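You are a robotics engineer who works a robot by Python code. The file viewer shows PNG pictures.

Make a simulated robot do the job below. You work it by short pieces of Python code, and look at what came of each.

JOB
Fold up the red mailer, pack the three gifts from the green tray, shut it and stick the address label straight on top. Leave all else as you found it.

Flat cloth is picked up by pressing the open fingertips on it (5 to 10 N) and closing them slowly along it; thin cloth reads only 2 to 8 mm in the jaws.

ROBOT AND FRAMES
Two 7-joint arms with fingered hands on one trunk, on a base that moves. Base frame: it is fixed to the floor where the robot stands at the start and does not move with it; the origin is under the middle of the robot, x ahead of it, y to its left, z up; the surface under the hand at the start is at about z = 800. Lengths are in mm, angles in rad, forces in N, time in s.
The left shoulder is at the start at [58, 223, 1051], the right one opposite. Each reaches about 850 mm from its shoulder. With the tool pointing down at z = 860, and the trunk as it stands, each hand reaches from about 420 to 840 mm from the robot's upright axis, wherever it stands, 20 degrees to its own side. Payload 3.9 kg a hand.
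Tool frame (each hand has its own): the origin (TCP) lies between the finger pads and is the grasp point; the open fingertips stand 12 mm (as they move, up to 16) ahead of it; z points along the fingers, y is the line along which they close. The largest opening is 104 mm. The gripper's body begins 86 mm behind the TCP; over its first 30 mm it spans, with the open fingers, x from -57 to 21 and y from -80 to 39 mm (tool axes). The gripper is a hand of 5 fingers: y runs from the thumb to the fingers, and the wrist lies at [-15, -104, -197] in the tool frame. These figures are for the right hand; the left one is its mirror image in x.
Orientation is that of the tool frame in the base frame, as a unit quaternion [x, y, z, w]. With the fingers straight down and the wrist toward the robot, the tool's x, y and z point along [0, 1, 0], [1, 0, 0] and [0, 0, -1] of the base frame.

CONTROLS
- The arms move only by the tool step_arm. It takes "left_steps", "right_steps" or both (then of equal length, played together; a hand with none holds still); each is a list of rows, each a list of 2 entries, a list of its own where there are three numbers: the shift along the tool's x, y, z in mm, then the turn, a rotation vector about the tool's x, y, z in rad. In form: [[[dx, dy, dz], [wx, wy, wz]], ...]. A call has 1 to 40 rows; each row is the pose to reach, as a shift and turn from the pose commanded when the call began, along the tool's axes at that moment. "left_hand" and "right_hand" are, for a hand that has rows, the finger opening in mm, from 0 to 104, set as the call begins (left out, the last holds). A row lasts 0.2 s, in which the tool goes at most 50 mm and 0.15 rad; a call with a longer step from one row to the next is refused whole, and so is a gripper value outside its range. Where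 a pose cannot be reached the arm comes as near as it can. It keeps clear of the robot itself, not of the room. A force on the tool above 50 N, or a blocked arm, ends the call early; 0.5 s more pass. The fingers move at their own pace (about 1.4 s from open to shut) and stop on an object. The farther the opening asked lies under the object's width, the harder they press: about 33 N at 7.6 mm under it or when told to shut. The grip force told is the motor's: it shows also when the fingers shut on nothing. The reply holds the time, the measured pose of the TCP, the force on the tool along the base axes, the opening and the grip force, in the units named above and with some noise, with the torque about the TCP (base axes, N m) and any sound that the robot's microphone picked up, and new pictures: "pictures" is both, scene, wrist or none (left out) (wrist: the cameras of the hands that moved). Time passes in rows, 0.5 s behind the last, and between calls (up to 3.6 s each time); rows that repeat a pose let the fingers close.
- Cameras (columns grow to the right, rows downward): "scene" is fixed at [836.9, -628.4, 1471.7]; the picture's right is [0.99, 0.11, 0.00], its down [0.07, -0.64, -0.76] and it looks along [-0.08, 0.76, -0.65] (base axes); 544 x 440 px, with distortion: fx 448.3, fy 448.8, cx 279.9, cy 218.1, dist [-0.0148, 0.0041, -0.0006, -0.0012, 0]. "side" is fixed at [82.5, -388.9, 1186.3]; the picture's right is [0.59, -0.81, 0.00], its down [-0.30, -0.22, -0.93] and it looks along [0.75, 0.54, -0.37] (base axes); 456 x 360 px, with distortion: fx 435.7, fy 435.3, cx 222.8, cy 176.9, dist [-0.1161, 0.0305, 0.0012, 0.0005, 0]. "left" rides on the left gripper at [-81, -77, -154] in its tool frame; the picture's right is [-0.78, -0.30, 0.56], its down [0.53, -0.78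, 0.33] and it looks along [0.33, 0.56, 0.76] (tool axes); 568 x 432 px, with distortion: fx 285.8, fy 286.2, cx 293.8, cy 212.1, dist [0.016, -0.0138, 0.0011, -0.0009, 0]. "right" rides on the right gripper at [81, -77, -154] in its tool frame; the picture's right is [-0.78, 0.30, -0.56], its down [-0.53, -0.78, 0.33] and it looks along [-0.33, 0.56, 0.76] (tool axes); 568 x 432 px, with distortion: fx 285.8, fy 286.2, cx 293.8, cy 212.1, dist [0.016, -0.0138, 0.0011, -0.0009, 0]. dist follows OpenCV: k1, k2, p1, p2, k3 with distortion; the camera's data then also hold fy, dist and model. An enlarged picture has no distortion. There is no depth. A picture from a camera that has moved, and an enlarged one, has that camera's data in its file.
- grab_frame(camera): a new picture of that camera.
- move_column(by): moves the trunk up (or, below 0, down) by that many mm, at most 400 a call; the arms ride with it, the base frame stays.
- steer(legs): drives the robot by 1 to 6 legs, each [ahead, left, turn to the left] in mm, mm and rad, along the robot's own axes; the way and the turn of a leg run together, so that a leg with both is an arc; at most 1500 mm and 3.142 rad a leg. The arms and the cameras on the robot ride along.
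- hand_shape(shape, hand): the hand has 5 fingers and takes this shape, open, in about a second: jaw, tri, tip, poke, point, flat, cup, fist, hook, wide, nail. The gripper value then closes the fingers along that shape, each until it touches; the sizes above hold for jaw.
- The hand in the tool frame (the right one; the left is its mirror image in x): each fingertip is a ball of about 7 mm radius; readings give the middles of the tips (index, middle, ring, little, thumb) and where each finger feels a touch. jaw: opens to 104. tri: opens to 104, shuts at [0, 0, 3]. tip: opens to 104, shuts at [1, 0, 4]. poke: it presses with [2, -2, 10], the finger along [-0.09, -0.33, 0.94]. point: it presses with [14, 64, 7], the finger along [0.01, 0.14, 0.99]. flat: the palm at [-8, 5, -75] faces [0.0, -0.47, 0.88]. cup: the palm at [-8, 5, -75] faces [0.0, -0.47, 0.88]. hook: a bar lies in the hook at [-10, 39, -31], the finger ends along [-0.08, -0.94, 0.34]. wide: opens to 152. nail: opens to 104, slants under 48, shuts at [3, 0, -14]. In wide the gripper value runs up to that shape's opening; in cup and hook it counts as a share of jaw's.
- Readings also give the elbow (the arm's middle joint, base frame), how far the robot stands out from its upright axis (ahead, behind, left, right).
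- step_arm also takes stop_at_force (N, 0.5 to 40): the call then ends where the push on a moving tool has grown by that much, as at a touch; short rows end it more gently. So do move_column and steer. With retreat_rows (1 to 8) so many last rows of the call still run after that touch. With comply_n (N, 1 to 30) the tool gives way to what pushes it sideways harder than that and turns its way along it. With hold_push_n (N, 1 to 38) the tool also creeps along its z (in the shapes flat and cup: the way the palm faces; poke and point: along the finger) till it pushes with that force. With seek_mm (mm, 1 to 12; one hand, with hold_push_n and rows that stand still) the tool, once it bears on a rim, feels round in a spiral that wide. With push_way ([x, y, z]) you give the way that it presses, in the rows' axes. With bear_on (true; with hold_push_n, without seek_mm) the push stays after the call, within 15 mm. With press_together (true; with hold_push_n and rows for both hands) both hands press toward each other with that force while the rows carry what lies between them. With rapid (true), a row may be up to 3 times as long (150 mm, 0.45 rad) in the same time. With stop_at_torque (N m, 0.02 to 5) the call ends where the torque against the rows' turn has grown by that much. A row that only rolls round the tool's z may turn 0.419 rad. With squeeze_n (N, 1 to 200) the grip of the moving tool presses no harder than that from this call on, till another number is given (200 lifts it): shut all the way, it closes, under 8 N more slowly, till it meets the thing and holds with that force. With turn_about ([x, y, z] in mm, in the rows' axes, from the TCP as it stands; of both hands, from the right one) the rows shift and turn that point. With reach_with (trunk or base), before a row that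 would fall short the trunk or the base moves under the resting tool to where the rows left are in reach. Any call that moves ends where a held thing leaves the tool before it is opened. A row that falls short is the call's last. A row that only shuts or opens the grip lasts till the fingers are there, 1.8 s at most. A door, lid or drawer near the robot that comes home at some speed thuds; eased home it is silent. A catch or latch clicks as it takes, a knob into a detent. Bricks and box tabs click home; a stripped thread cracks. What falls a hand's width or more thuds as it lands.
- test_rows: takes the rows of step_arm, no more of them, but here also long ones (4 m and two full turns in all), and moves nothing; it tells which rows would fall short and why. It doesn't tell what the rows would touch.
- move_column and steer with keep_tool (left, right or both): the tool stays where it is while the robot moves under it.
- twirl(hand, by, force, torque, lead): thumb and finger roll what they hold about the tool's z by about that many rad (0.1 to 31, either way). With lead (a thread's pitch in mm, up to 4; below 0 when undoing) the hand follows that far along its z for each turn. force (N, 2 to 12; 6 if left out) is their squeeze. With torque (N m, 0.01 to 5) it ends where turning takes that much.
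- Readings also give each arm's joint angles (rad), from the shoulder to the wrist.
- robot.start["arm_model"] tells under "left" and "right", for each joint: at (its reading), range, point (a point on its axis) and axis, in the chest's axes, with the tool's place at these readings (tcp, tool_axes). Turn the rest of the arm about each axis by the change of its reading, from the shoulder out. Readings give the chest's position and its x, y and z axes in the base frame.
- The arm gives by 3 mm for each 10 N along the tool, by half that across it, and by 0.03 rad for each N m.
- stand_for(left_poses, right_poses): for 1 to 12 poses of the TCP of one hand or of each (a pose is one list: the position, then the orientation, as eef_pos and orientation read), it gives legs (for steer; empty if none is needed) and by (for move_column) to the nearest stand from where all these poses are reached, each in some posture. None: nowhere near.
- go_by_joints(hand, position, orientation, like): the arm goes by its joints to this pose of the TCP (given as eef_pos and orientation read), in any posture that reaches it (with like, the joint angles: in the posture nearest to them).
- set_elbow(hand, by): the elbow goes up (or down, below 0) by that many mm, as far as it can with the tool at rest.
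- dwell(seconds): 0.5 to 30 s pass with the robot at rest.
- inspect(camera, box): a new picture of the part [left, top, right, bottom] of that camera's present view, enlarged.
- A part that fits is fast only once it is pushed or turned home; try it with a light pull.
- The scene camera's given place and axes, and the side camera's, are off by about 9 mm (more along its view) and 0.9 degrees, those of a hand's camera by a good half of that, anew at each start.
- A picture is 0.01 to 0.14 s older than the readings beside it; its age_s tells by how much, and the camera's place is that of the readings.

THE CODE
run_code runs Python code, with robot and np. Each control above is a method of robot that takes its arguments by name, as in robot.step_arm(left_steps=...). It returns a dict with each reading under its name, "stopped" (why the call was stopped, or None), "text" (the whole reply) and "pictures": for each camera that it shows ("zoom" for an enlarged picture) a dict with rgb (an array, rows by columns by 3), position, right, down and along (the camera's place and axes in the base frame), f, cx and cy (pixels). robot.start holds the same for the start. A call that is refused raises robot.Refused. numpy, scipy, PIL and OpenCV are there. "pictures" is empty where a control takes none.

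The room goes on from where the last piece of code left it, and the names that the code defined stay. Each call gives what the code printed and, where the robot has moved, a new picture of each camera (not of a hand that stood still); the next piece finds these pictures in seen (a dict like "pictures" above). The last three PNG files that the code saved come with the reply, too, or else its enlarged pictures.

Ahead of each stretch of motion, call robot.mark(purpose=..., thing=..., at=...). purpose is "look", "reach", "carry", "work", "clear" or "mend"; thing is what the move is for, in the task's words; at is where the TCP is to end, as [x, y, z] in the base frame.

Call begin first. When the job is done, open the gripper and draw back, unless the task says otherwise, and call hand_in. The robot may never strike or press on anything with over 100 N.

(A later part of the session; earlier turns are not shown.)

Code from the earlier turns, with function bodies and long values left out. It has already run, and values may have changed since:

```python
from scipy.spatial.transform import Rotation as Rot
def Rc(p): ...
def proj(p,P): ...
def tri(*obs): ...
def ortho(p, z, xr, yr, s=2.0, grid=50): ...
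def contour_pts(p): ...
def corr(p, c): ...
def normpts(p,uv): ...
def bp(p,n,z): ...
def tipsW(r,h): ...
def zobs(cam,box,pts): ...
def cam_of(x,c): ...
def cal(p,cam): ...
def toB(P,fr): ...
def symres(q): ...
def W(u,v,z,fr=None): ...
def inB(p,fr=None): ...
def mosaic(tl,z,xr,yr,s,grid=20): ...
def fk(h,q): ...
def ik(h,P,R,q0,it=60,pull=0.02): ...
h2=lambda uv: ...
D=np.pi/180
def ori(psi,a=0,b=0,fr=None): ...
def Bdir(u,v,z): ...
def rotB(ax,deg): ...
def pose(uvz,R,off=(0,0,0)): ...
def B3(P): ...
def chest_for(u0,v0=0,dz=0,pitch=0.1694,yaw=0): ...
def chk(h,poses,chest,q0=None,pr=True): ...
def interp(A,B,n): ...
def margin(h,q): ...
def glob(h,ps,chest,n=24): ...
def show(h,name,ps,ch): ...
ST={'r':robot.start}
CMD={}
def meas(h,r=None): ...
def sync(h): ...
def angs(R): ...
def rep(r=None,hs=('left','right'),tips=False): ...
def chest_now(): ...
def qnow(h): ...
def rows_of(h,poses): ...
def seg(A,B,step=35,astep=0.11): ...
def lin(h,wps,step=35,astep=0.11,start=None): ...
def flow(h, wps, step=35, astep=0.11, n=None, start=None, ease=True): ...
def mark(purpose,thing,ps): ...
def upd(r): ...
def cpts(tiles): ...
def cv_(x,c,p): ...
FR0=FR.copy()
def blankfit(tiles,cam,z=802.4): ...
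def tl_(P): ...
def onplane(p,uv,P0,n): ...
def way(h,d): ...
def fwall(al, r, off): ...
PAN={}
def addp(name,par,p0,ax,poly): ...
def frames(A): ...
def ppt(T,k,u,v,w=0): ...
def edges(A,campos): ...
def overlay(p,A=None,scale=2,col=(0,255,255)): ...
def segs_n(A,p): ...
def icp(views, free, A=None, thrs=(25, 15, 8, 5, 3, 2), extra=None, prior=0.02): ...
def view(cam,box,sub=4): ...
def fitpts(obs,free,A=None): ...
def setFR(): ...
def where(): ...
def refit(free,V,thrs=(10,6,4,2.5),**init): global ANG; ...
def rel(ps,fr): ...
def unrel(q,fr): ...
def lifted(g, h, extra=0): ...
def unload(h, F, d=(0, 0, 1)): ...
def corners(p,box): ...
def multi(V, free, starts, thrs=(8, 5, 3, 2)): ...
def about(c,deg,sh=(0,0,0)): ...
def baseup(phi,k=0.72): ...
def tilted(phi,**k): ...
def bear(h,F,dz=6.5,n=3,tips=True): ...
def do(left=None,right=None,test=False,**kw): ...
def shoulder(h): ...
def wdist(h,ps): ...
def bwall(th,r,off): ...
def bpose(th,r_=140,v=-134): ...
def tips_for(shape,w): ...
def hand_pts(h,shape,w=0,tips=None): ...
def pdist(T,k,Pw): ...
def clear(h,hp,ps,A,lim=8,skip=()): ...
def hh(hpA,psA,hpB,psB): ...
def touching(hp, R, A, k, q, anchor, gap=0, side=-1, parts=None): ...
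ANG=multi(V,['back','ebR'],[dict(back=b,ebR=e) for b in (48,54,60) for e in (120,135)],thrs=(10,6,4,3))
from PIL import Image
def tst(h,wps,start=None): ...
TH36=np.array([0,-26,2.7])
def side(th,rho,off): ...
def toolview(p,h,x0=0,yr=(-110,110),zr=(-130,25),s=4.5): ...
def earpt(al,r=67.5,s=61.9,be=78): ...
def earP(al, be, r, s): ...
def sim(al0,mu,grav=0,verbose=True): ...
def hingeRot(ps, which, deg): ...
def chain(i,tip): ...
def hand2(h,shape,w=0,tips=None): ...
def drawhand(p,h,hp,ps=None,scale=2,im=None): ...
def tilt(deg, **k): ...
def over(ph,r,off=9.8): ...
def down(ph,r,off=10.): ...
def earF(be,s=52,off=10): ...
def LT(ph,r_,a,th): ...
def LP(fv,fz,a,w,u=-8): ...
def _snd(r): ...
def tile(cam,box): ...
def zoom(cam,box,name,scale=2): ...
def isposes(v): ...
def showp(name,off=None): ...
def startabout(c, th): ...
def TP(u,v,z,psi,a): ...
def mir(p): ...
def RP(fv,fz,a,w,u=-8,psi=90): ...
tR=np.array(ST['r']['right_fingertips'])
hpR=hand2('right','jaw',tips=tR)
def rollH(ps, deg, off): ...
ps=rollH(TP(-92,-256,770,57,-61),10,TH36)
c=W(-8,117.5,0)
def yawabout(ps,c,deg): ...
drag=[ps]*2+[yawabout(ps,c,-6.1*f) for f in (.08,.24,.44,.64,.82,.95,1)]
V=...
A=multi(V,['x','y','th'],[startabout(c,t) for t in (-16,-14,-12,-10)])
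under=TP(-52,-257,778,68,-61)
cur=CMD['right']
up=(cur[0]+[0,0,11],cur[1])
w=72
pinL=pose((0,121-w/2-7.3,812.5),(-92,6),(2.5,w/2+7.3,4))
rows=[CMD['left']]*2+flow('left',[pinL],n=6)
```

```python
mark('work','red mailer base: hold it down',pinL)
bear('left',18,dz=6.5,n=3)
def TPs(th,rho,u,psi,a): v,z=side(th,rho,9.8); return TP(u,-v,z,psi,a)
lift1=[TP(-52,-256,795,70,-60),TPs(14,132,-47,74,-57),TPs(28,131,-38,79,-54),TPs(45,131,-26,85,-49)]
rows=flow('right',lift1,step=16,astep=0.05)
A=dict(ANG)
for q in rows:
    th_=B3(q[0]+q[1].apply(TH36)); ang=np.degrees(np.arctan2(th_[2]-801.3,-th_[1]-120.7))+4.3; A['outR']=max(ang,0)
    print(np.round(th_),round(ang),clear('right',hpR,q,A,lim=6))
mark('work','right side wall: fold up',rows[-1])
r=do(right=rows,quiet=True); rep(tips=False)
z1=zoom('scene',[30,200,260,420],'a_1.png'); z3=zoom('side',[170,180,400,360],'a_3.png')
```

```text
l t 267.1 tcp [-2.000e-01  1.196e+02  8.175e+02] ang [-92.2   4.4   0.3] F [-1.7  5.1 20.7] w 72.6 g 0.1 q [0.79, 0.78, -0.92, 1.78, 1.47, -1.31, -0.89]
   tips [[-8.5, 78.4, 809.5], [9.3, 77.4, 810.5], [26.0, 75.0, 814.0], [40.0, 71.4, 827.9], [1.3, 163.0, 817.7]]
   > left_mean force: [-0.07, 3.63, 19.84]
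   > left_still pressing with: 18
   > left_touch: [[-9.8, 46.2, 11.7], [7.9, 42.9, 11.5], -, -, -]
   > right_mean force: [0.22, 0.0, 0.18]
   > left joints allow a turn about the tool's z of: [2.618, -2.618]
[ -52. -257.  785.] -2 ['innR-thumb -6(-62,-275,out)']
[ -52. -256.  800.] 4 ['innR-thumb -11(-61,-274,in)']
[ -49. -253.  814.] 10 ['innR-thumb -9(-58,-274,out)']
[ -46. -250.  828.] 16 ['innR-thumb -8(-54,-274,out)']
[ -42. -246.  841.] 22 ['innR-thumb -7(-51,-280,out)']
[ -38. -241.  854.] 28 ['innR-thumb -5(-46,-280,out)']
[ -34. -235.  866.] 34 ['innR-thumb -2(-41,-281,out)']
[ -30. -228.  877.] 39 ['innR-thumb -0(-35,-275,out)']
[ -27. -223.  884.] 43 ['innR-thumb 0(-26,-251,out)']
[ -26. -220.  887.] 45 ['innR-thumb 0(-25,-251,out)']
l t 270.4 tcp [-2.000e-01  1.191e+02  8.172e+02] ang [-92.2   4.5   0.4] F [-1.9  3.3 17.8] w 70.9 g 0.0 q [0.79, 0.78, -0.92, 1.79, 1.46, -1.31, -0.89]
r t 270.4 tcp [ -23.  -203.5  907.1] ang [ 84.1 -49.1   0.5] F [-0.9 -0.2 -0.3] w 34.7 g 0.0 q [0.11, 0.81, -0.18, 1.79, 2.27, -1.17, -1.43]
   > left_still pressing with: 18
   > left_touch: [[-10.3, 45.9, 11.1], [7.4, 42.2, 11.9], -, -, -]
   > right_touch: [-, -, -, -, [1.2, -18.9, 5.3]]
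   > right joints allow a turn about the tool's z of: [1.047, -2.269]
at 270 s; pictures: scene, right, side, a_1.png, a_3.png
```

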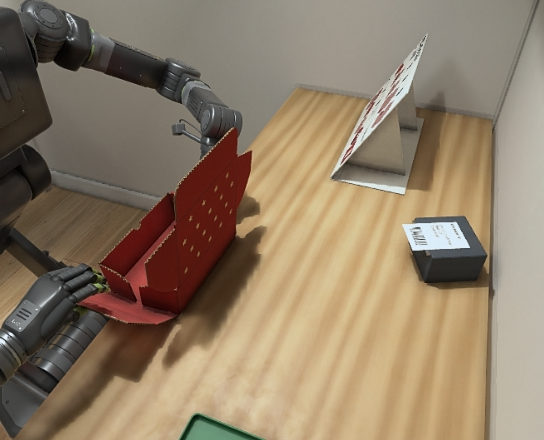

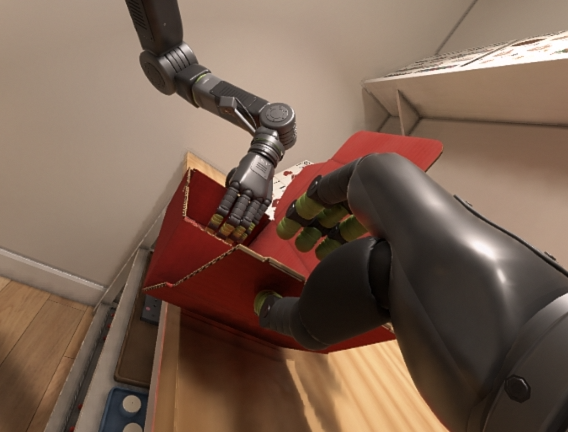

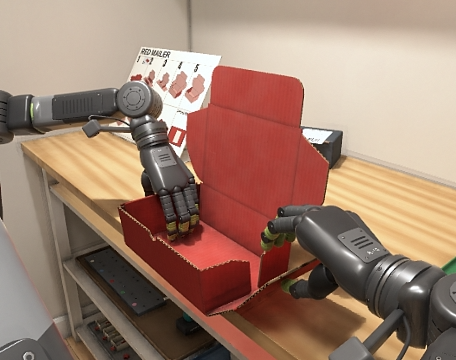

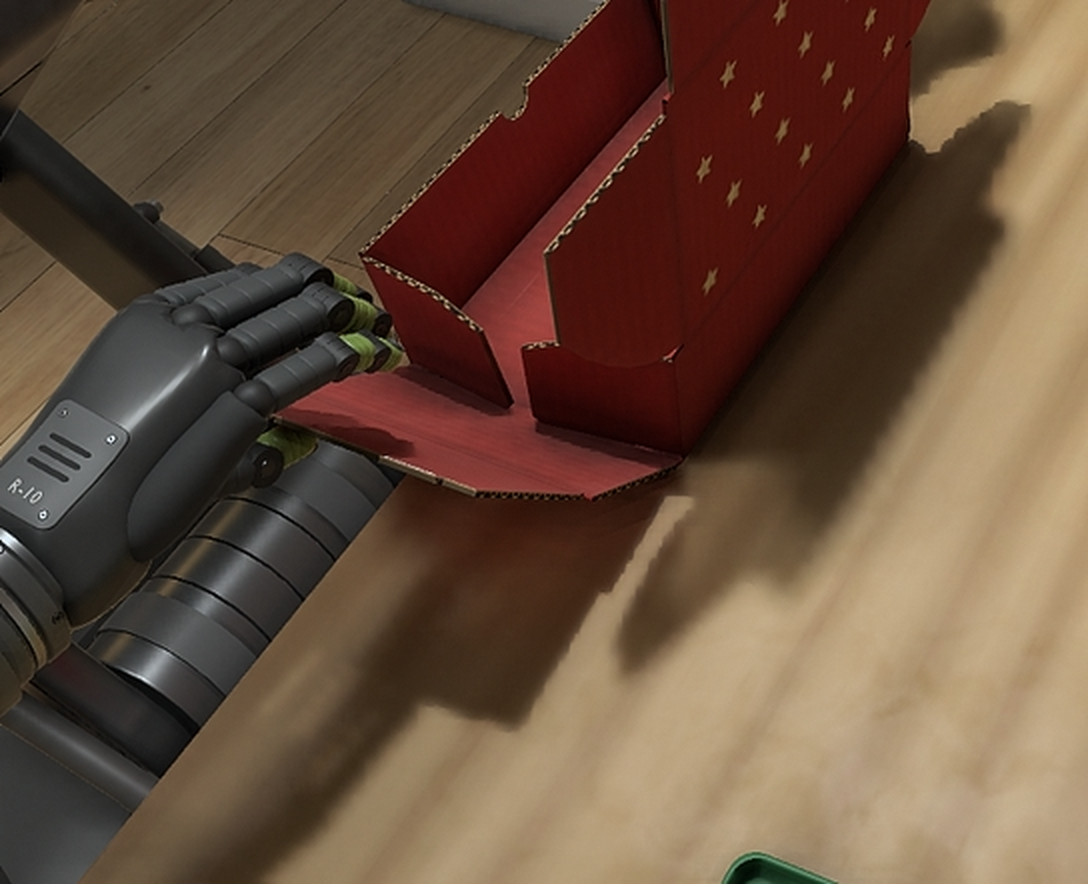

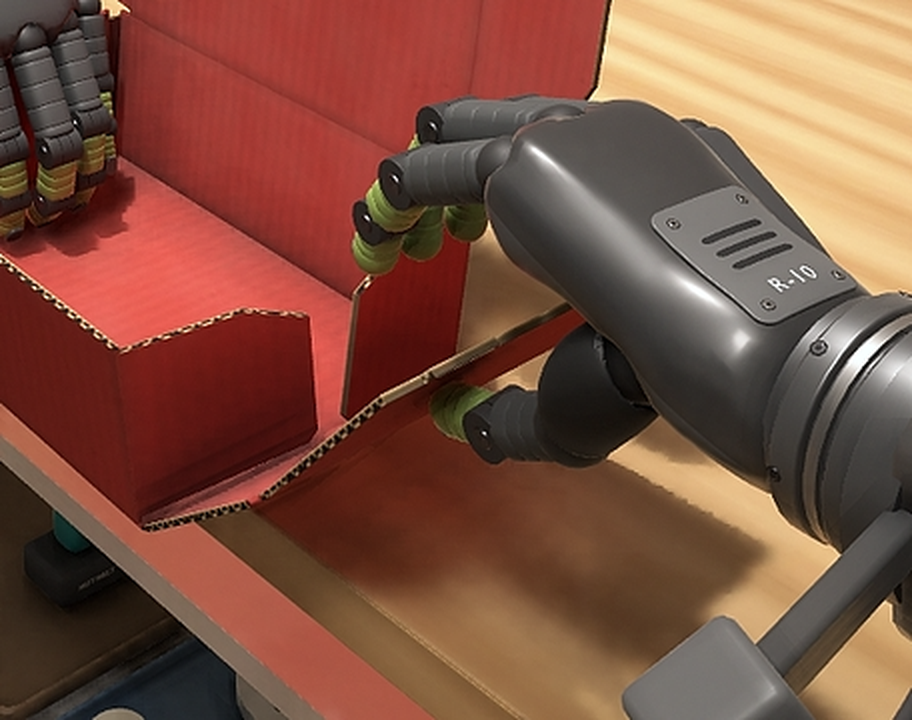

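```python
V=[view('scene',[30,200,260,420]),view('side',[170,180,400,360]),view('right',[100,100,468,400]),view('left',[100,0,468,300])]
refit(['outR','strR','efR','ebR'],V,thrs=(8,5,3,2),outR=35,strR=10,innR=10)
for i,n in ((0,'a_1.png'),(1,'a_2.png'),(3,'a_3.png')): Image.fromarray(overlay(V[i][0])).save(n)
```

```text
fit: {'outR': 36.1, 'strR': 10.1, 'efR': 79.1, 'ebR': 78.4} pts [79, 119, 121, 354] rms 0.95
blank in start frame [-102.1   32.8] turn -2.0
at 270 s; pictures: a_1.png, a_2.png, a_3.png
```

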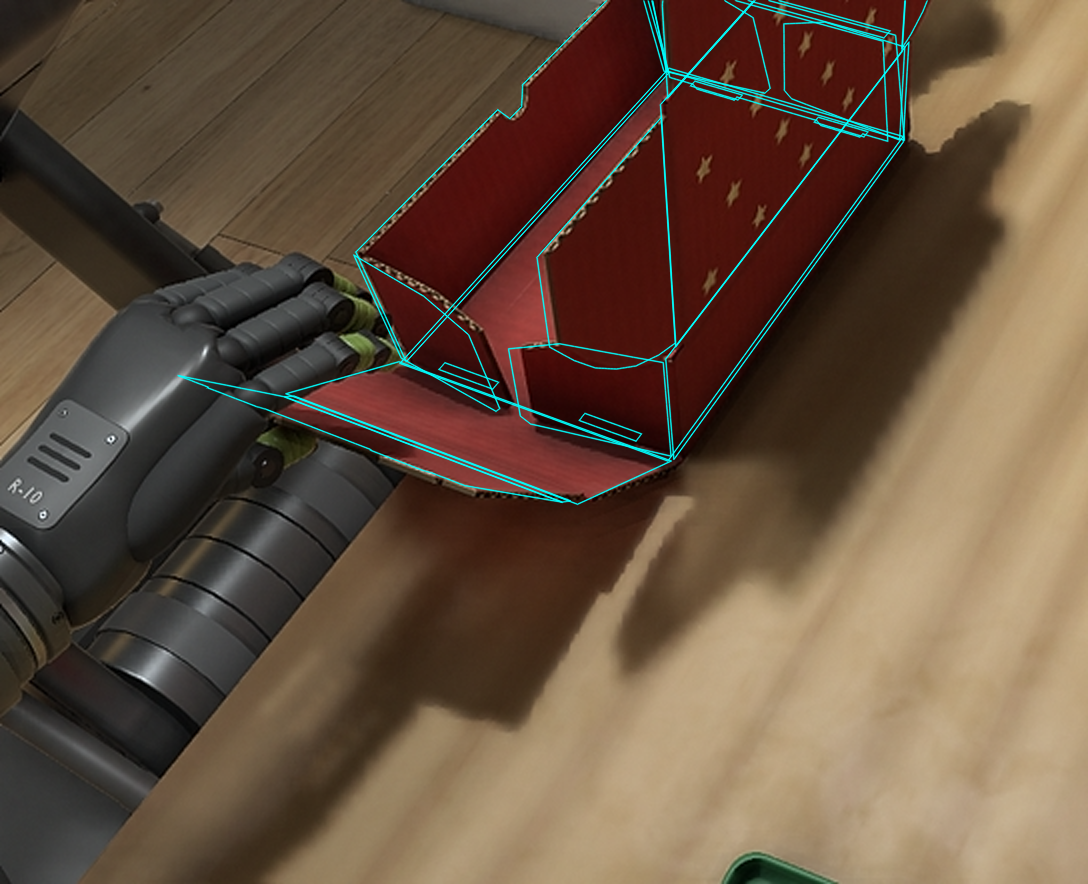

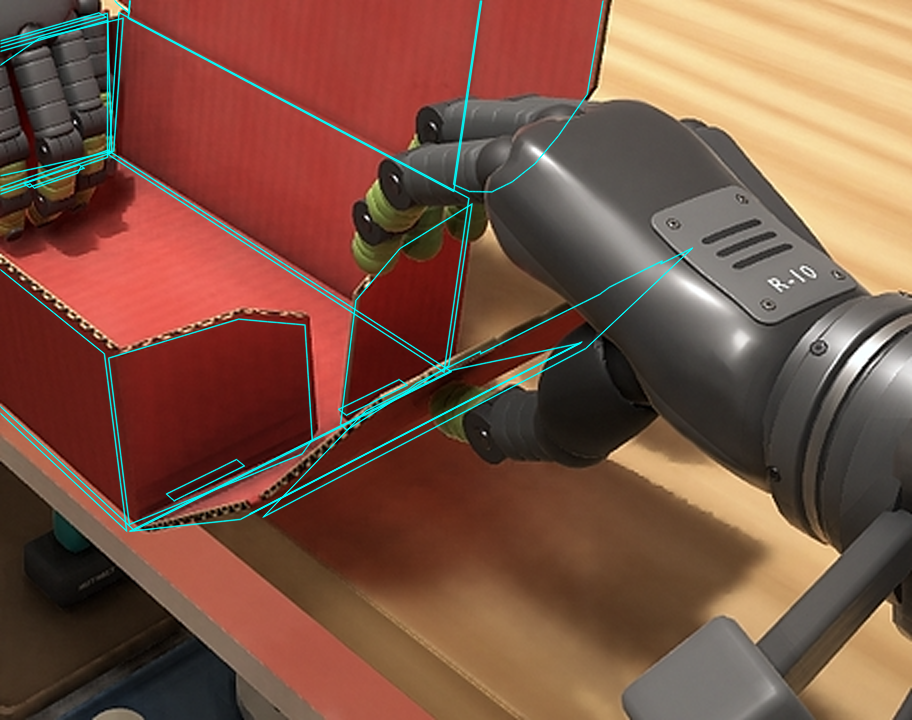

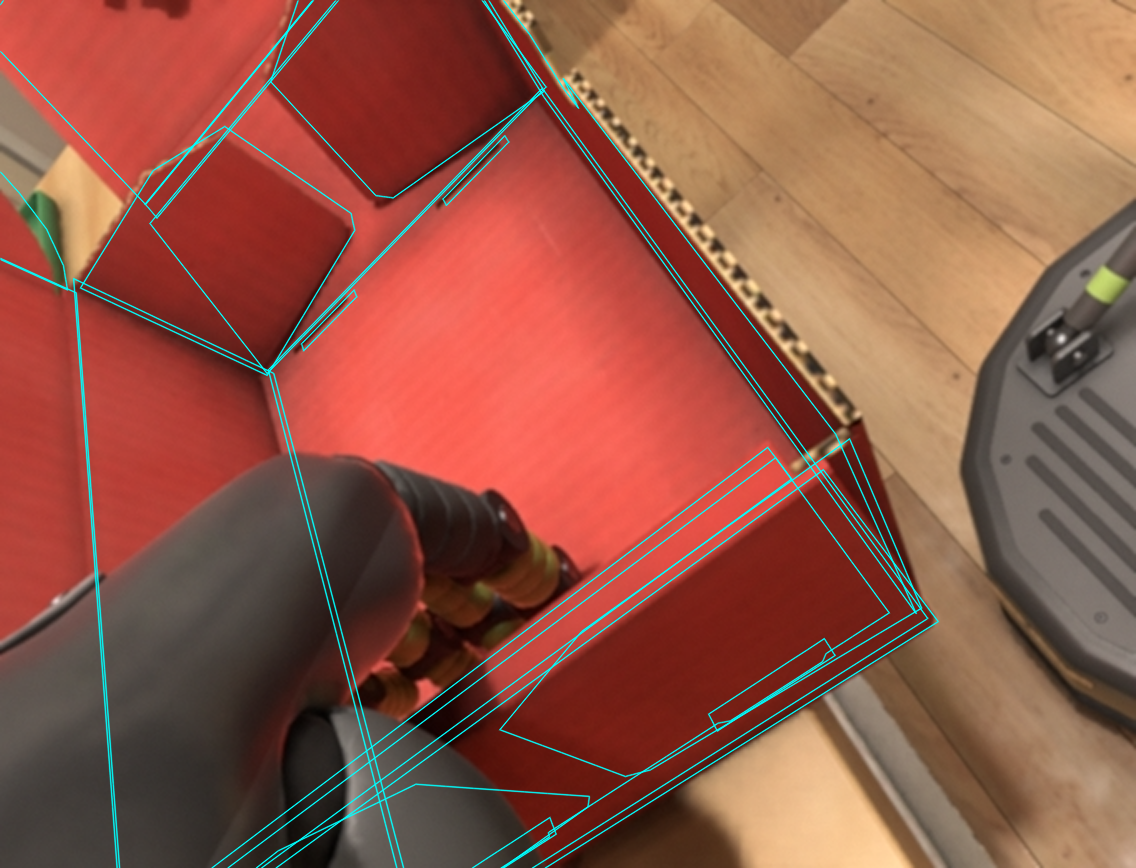

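```python
refit(['x','y','th','outR','strR'],V,thrs=(6,4,3,2))
print(np.round(B3(CMD['right'][0]+CMD['right'][1].apply(TH36)),1),angs(CMD['right'][1]))
U=-26
lift2=[TPs(60,129,U,87,-44),TPs(75,128,U,89,-37),TPs(90,127,U,90,-29)]
ov=[TP(U,*mir(over(ph,r)),90,a) for ph,r,a in ((20,50,-24),(40,48,-19))]
rows=flow('right',lift2+ov,step=17,astep=0.05)
hpL=hand2('left','jaw',tips=np.array(ST['r']['left_fingertips']))
for q in rows: print(np.round(B3(q[0]+q[1].apply(TH36))),wdist('right',q),clear('right',hpR,q,ANG,lim=12,skip=('outR','strR','innR')))
mark('work','right side wall: fold up',rows[-1])
r=do(right=rows,quiet=True); rep(tips=False)
V=[view('scene',[30,150,300,400]),view('side',[130,130,400,360]),view('right',[100,100,468,400]),view('left',[100,0,468,300])]
refit(['x','y','th','outR','strR'],V,thrs=(8,5,3,2),outR=88,strR=22,innR=22,efR=88,ebR=88)
for i,n in ((0,'a_1.png'),(1,'a_2.png'),(3,'a_3.png')): Image.fromarray(overlay(V[i][0])).save(n)
```

```text
fit: {'x': 555.4, 'y': -1.4, 'th': -16.4, 'outR': 37.9, 'strR': 6.9} pts [93, 112, 115, 374] rms 0.92
blank in start frame [-101.7   31.8] turn -1.5
[ -28.4 -219.   887. ] [ 84.5 -49.    0. ]
[ -28. -213.  892.] 422 []
[ -26. -201.  903.] 413 []
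[ -26. -190.  911.] 405 []
[ -26. -178.  917.] 397 []
[ -26. -167.  921.] 390 []
[ -26. -156.  924.] 385 []
[ -26. -145.  926.] 380 []
[ -26. -134.  928.] 376 []
[ -26. -124.  928.] 373 []
[ -26. -114.  927.] 371 []
[ -26. -105.  925.] 370 []
[ -26. -100.  921.] 371 []
[-26. -97. 920.] 371 []
l t 273.5 tcp [  0.9 120.2 817.4] ang [-92.6   4.4   0.5] F [-2.2  1.8 17.3] w 71.7 g 0.0 q [0.79, 0.78, -0.92, 1.79, 1.46, -1.31, -0.89]
r t 273.5 tcp [-25.  -72.6 930.2] ang [ 89.6 -18.8   0.5] F [ 0.2 -1.5  2. ] w 35.4 g 0.1 q [0.74, 0.69, -0.74, 2.02, 1.58, -1.14, -0.6]
   > left_still pressing with: 18
   > left_touch: [-, [8.2, 45.4, 11.4], -, -, -]
   > right_touch: [-, -, -, -, [-0.1, -23.3, 7.4]]
   > right joints allow a turn about the tool's z of: [2.793, -2.967]
fit: {'x': 555.2, 'y': -1.5, 'th': -16.4, 'outR': 88.1, 'strR': 21.4} pts [4, 78, 165, 256] rms 0.83
blank in start frame [-101.9   31.7] turn -1.5
at 274 s; pictures: scene, right, side, a_1.png, a_2.png, a_3.png
```

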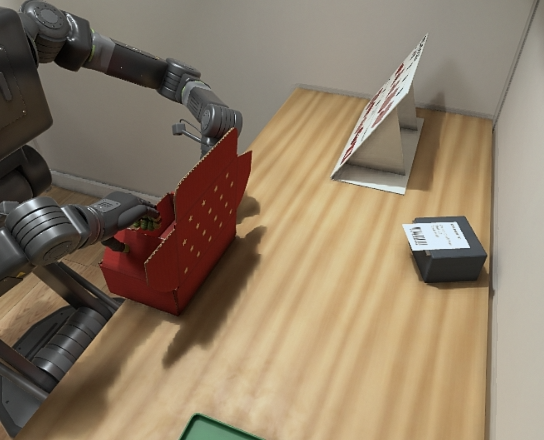

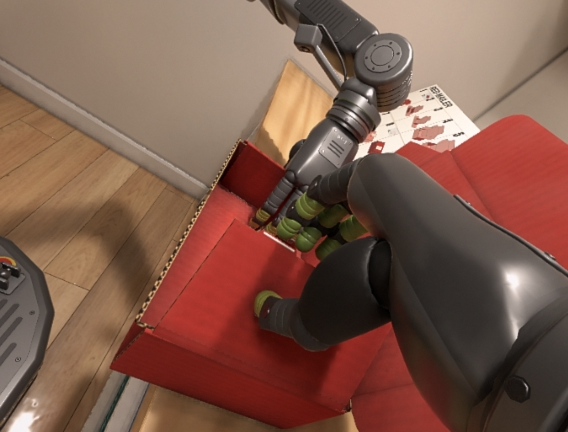

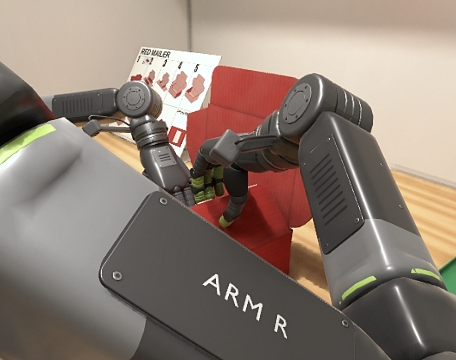

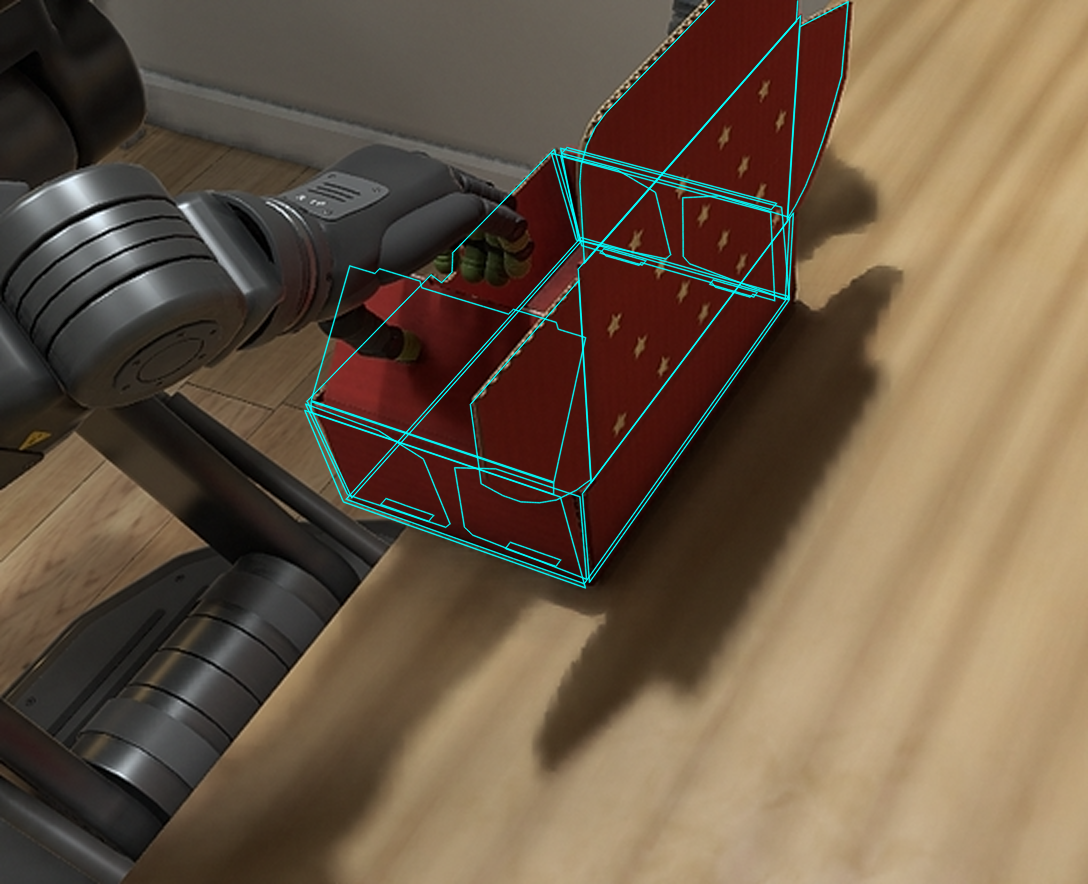

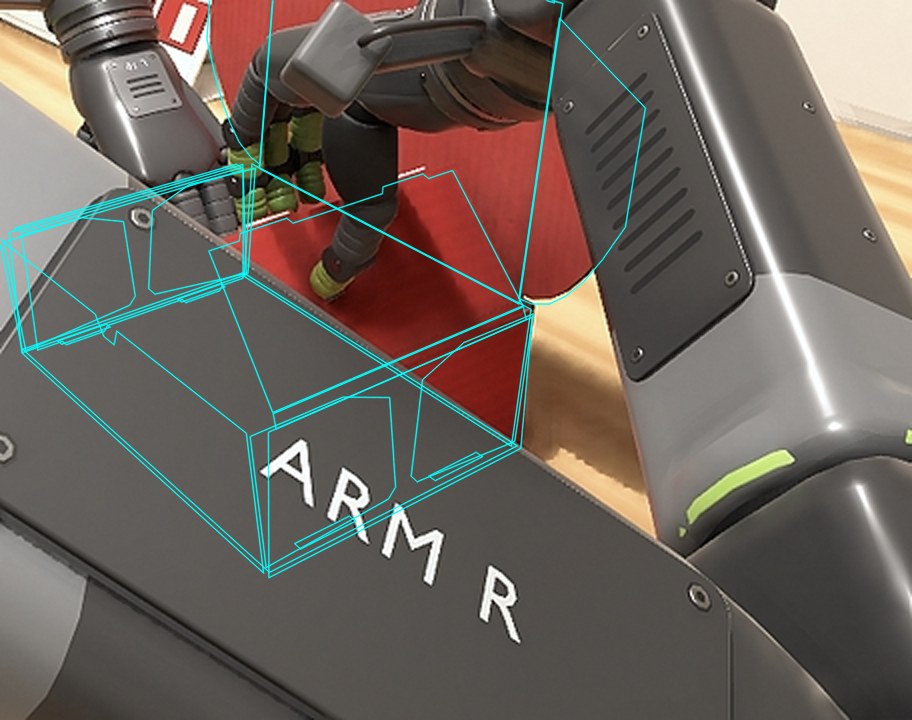

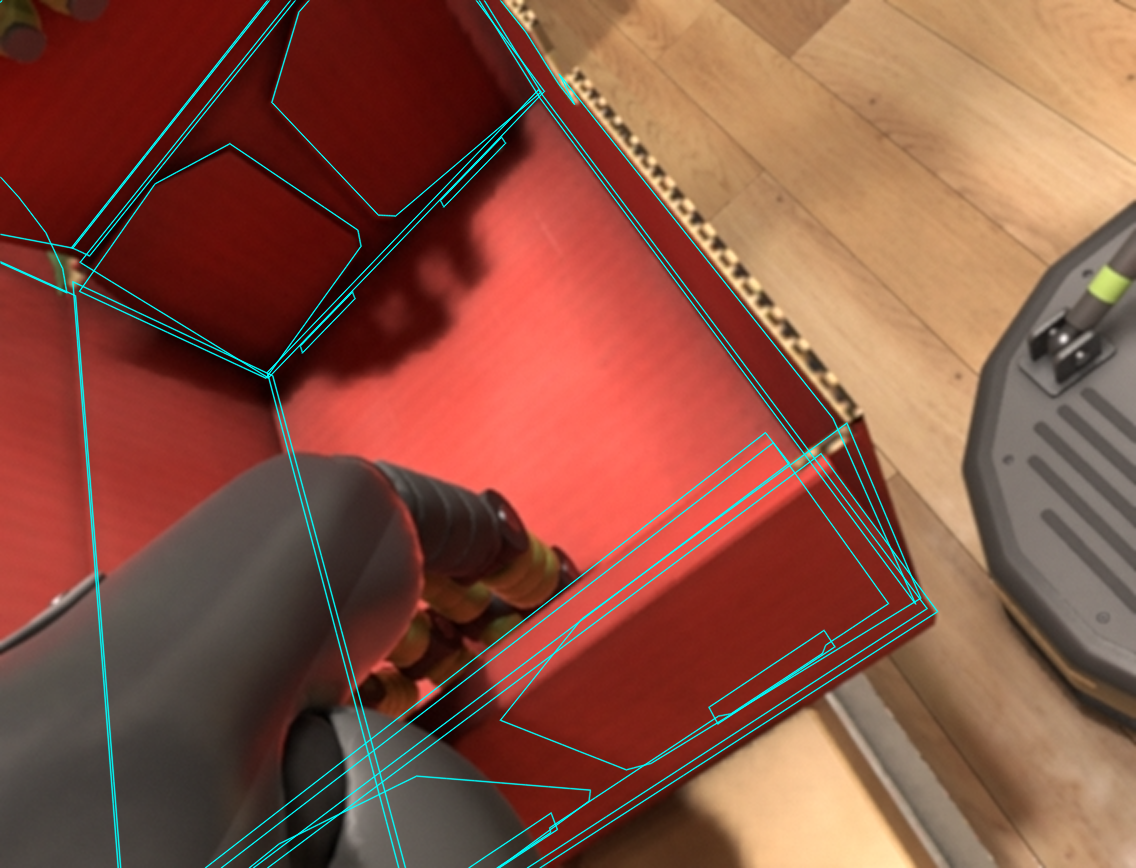

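```python
ov=[TP(U,*mir(over(ph,r)),90,a) for ph,r,a in ((55,46,-14),(68,44,-10),(80,43,-6))]
rows=flow('right',ov,step=11,astep=0.05)
mark('work','right inner flap: roll over',rows[-1])
r=do(right=rows,quiet=True); rep(hs=['right'],tips=True)
def RPt(v,z,a,w,u=U): return pose((u,v,z),(90,a),(0,-w/2-8,2.7))   # by the thumb
def RP(fv,fz,a,w,u=U): return pose((u+11,fv,fz),(90,a),(-11,w/2+7.3,4.2))  # by the middle finger
wp=[RPt(*mir(over(86,40)),0,24),RPt(*mir(over(94,37)),6,12),RP(*mir(down(104,54,9)),18,10)]
rows=flow('right',wp,n=7)
hp10=hand2('right','jaw',10)
for q in rows: print(np.round(B3(q[0])),angs(q[1]),hh(hp10,q,hpL,CMD['left']),clear('right',hp10,q,ANG,lim=12,skip=('outR','strR','innR')))
r=do(right=rows,right_hand=10,quiet=True); rep(tips=True)
z1=zoom('scene',[60,180,240,340],'a_1.png'); z2=zoom('right',[100,150,400,420],'a_2.png'); z3=zoom('left',[60,0,360,200],'a_3.png')
```

```text
r t 275.2 tcp [-25.4 -53.2 898.5] ang [89.6 -5.7  0.4] F [-0.2  1.   2.6] w 36.2 g 0.1 q [0.86, 0.58, -0.91, 1.99, 1.36, -1.27, -0.43]
   tips [[-31.9, -27.7, 897.1], [-14.4, -27.7, 897.0], [0.5, -28.1, 901.0], [17.1, -26.6, 912.6], [-25.3, -78.6, 893.0]]
   > left_still pressing with: 18
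   > left_touch: [-, [8.1, 43.8, 12.2], -, -, -]
   > right_touch: [-, -, -, -, [4.5, -30.1, 12.4]]
   > right joints allow a turn about the tool's z of: [1.571, -2.967]
[-26. -57. 896.] [90.  -3.8 -0. ] ring-middle 91 []
[-26. -62. 891.] [90.   0.5  0. ] middle-middle 91 []
[-26. -68. 886.] [90.   4.9  0. ] middle-middle 92 []
[-26. -70. 883.] [90.   9.3  0. ] middle-middle 89 []
[-26. -71. 880.] [90.  13.6  0. ] middle-middle 87 []
[-26. -72. 879.] [90.  16.7  0. ] ring-middle 85 []
[-26. -72. 879.] [90. 18.  0.] ring-middle 84 []
STOPPED: stopped in row 6 (right hand): the held thing left the tool; the commanded pose is now the measured one
l t 276.8 tcp [  1.6 119.3 820.1] ang [-92.5   4.1   0.6] F [-1.9  1.3 18.5] w 71.2 g 0.0 q [0.79, 0.78, -0.92, 1.79, 1.46, -1.31, -0.89]
   tips [[-6.7, 78.1, 813.0], [12.0, 75.3, 813.8], [27.5, 74.5, 817.0], [41.5, 70.9, 831.0], [3.4, 162.7, 820.1]]
r t 276.8 tcp [-24.8 -64.  882.8] ang [89.9  9.5  0.5] F [-0.   5.1  1.9] w 13.3 g 5.2 q [0.97, 0.5, -1.03, 1.94, 1.26, -1.47, -0.31]
   tips [[-31.2, -55.3, 879.0], [-13.1, -47.2, 873.9], [2.2, -57.1, 881.9], [18.3, -52.9, 892.7], [-26.7, -73.5, 884.1]]
   > left_still pressing with: 18
   > left_touch: [-, [8.4, 44.5, 12.0], -, -, -]
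   > right_touch: [-, [-16.6, 17.2, 13.4], -, -, -]
   > right joints allow a turn about the tool's z of: [1.396, -2.967]
   > stopped in row 6 (right hand): the held thing left the tool; the commanded pose is now the measured one
at 277 s; pictures: scene, right, side, a_1.png, a_2.png, a_3.png
```

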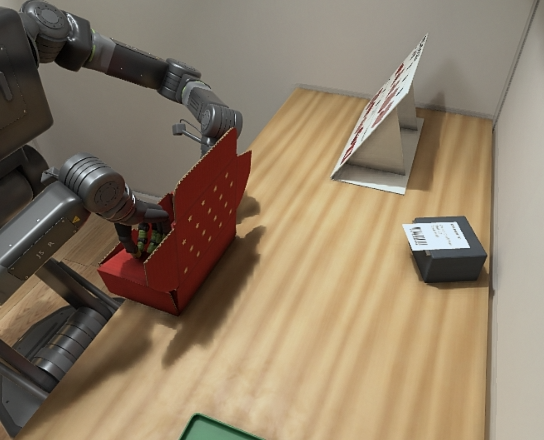

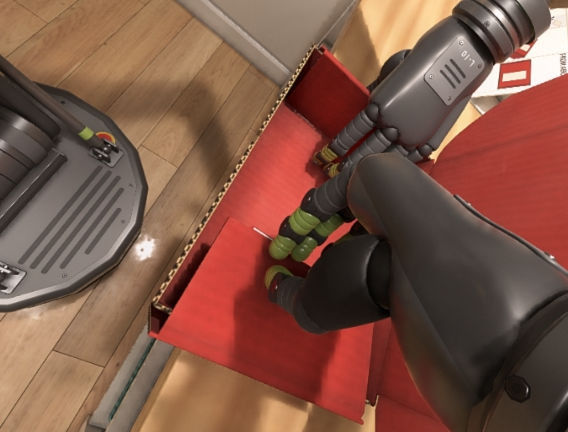

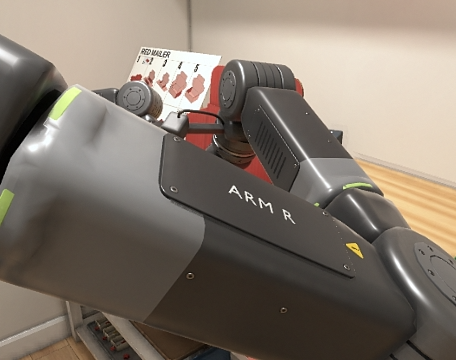

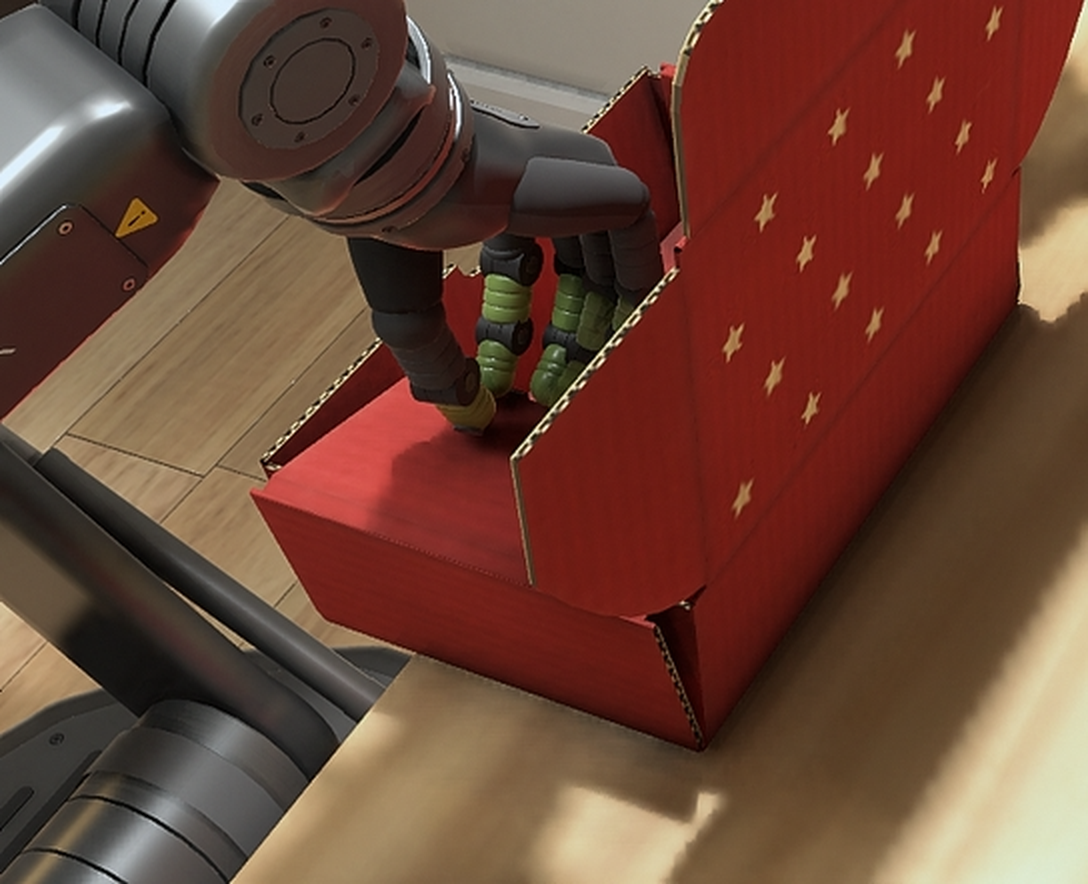

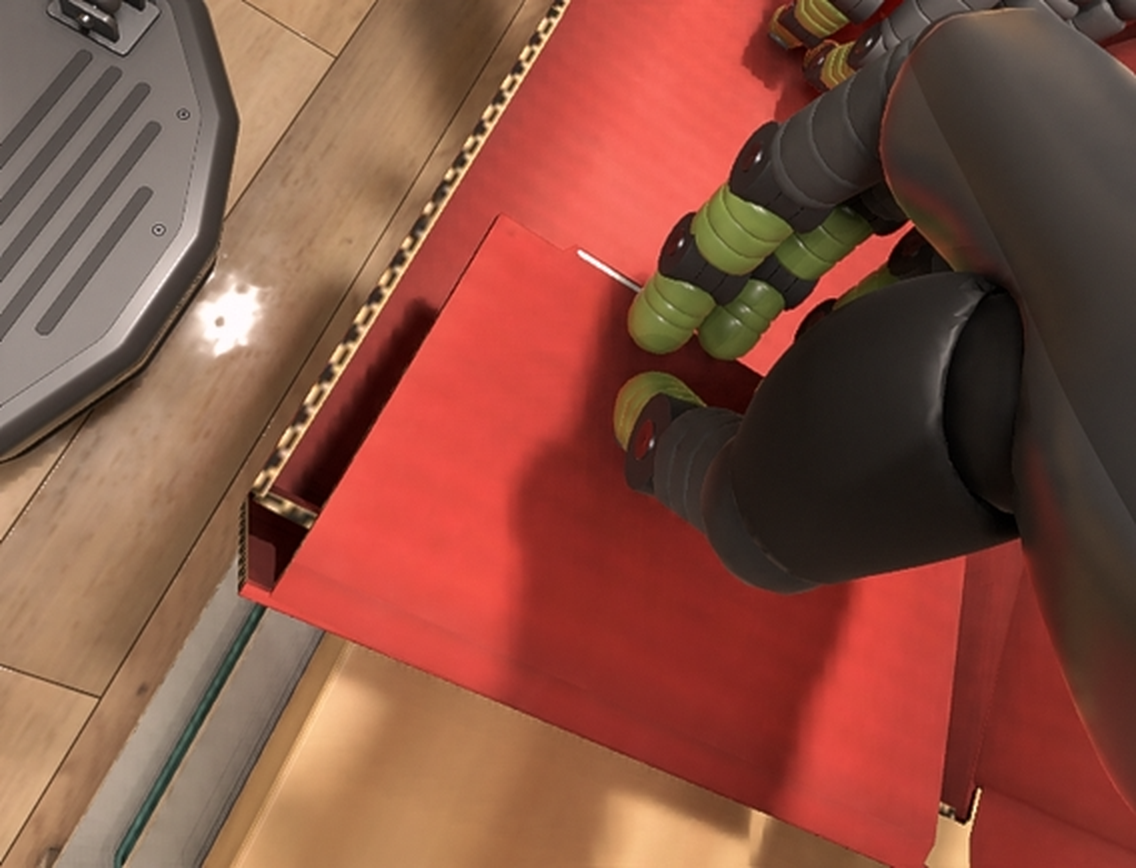

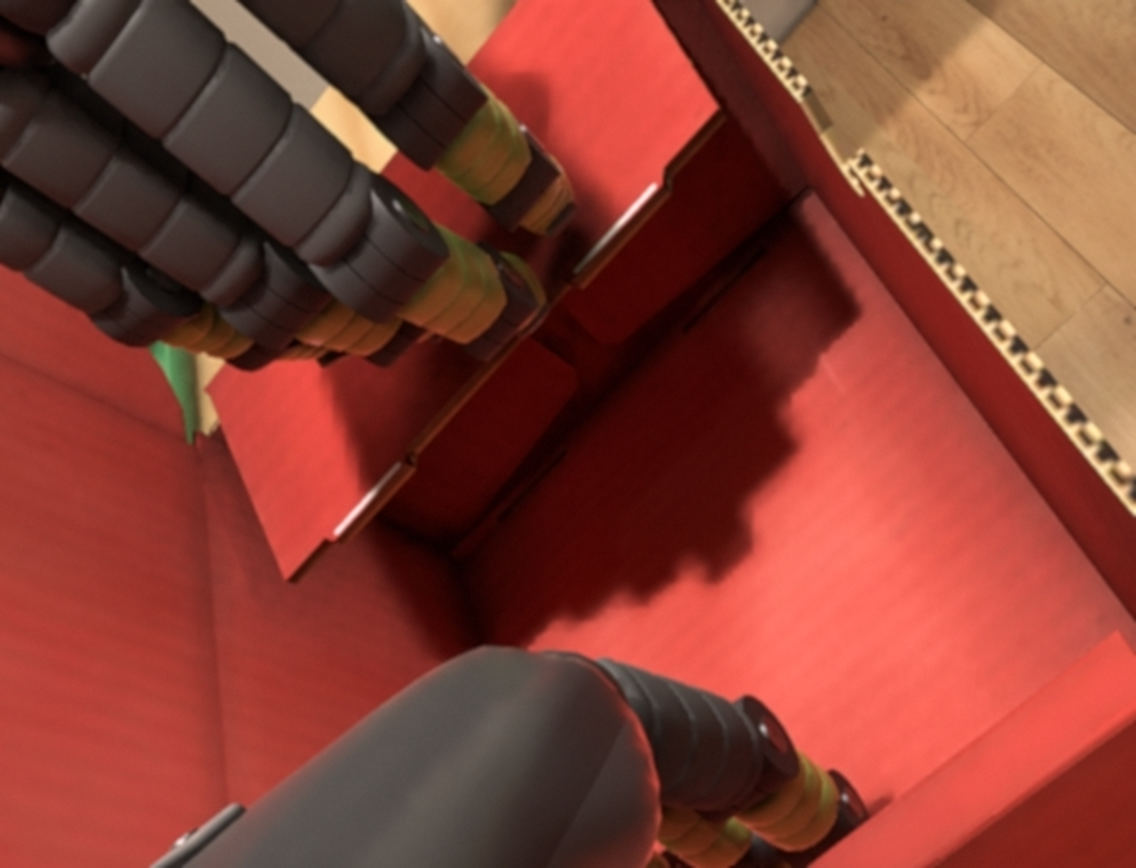

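```python
r=upd(robot.dwell(seconds=0.5)); rep(tips=True); print(r['right_fingertips'])
V=[view('scene',[60,180,240,340]),view('side',[130,130,400,360]),view('right',[100,100,468,420]),view('left',[60,0,468,300])]
refit(['x','y','th','outR','strR','innR'],V,thrs=(8,5,3,2),outR=80,strR=55,innR=55)
for i,n in ((0,'a_1.png'),(2,'a_2.png'),(3,'a_3.png')): Image.fromarray(overlay(V[i][0])).save(n)
T=frames(ANG); print([ (k,np.round(np.array(PAN[k][-1] if isinstance(PAN[k],tuple) else PAN[k]),1).tolist()) for k in ('innR',)])
```

```text
l t 277.3 tcp [  1.7 119.4 820.1] ang [-92.5   4.1   0.6] F [-1.6 -0.2 16.6] w 71.2 g 0.1 q [0.79, 0.78, -0.92, 1.79, 1.46, -1.31, -0.89]
   tips [[-6.6, 78.3, 813.0], [12.1, 75.5, 813.8], [27.5, 74.7, 817.0], [41.5, 71.0, 831.0], [3.4, 162.8, 820.1]]
r t 277.3 tcp [-24.7 -63.7 882.7] ang [89.9  9.6  0.5] F [0.5 4.7 1.8] w 13.3 g 4.5 q [0.97, 0.5, -1.03, 1.94, 1.26, -1.47, -0.31]
   tips [[-31.1, -55.0, 878.9], [-13.1, -47.0, 873.8], [2.3, -56.9, 881.8], [18.4, -52.6, 892.6], [-26.7, -73.3, 884.0]]
   > left_mean force: [-1.67, -0.06, 17.77]
   > left_still pressing with: 18
   > left_touch: [-, [8.4, 43.7, 11.7], -, -, -]
   > right_mean force: [1.53, 4.21, 1.28]
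   > right_touch: [-, [-16.1, 15.6, 14.0], -, -, -]
[[6.4, 9.2, 2.4], [-11.7, 18.0, 5.9], [-27.0, 7.0, -0.5], [-43.0, 9.4, -12.0], [1.9, -9.6, 0.3]]
fit: {'x': 555.6, 'y': -2.1, 'th': -16.2, 'outR': 82.6, 'strR': 30.7, 'innR': 80.2} pts [287, 4, 149, 272] rms 0.92
blank in start frame [-101.4   31.2] turn -1.2
Traceback (most recent call last):
  File "code148", line 6, in <module>
    T=frames(ANG); print([ (k,np.round(np.array(PAN[k][-1] if isinstance(PAN[k],tuple) else PAN[k]),1).tolist()) for k in ('innR',)])
                              ~~~~~~~~^^^^^^^^^^^^^^^^^^^^^^^^^^^^^^^^^^^^^^^^^^^^^^^^^^^^^^^^^^^^^^^^
TypeError: unsupported operand type(s) for *: 'dict' and 'float'
at 277 s; pictures: scene, side, a_1.png, a_2.png, a_3.png
```

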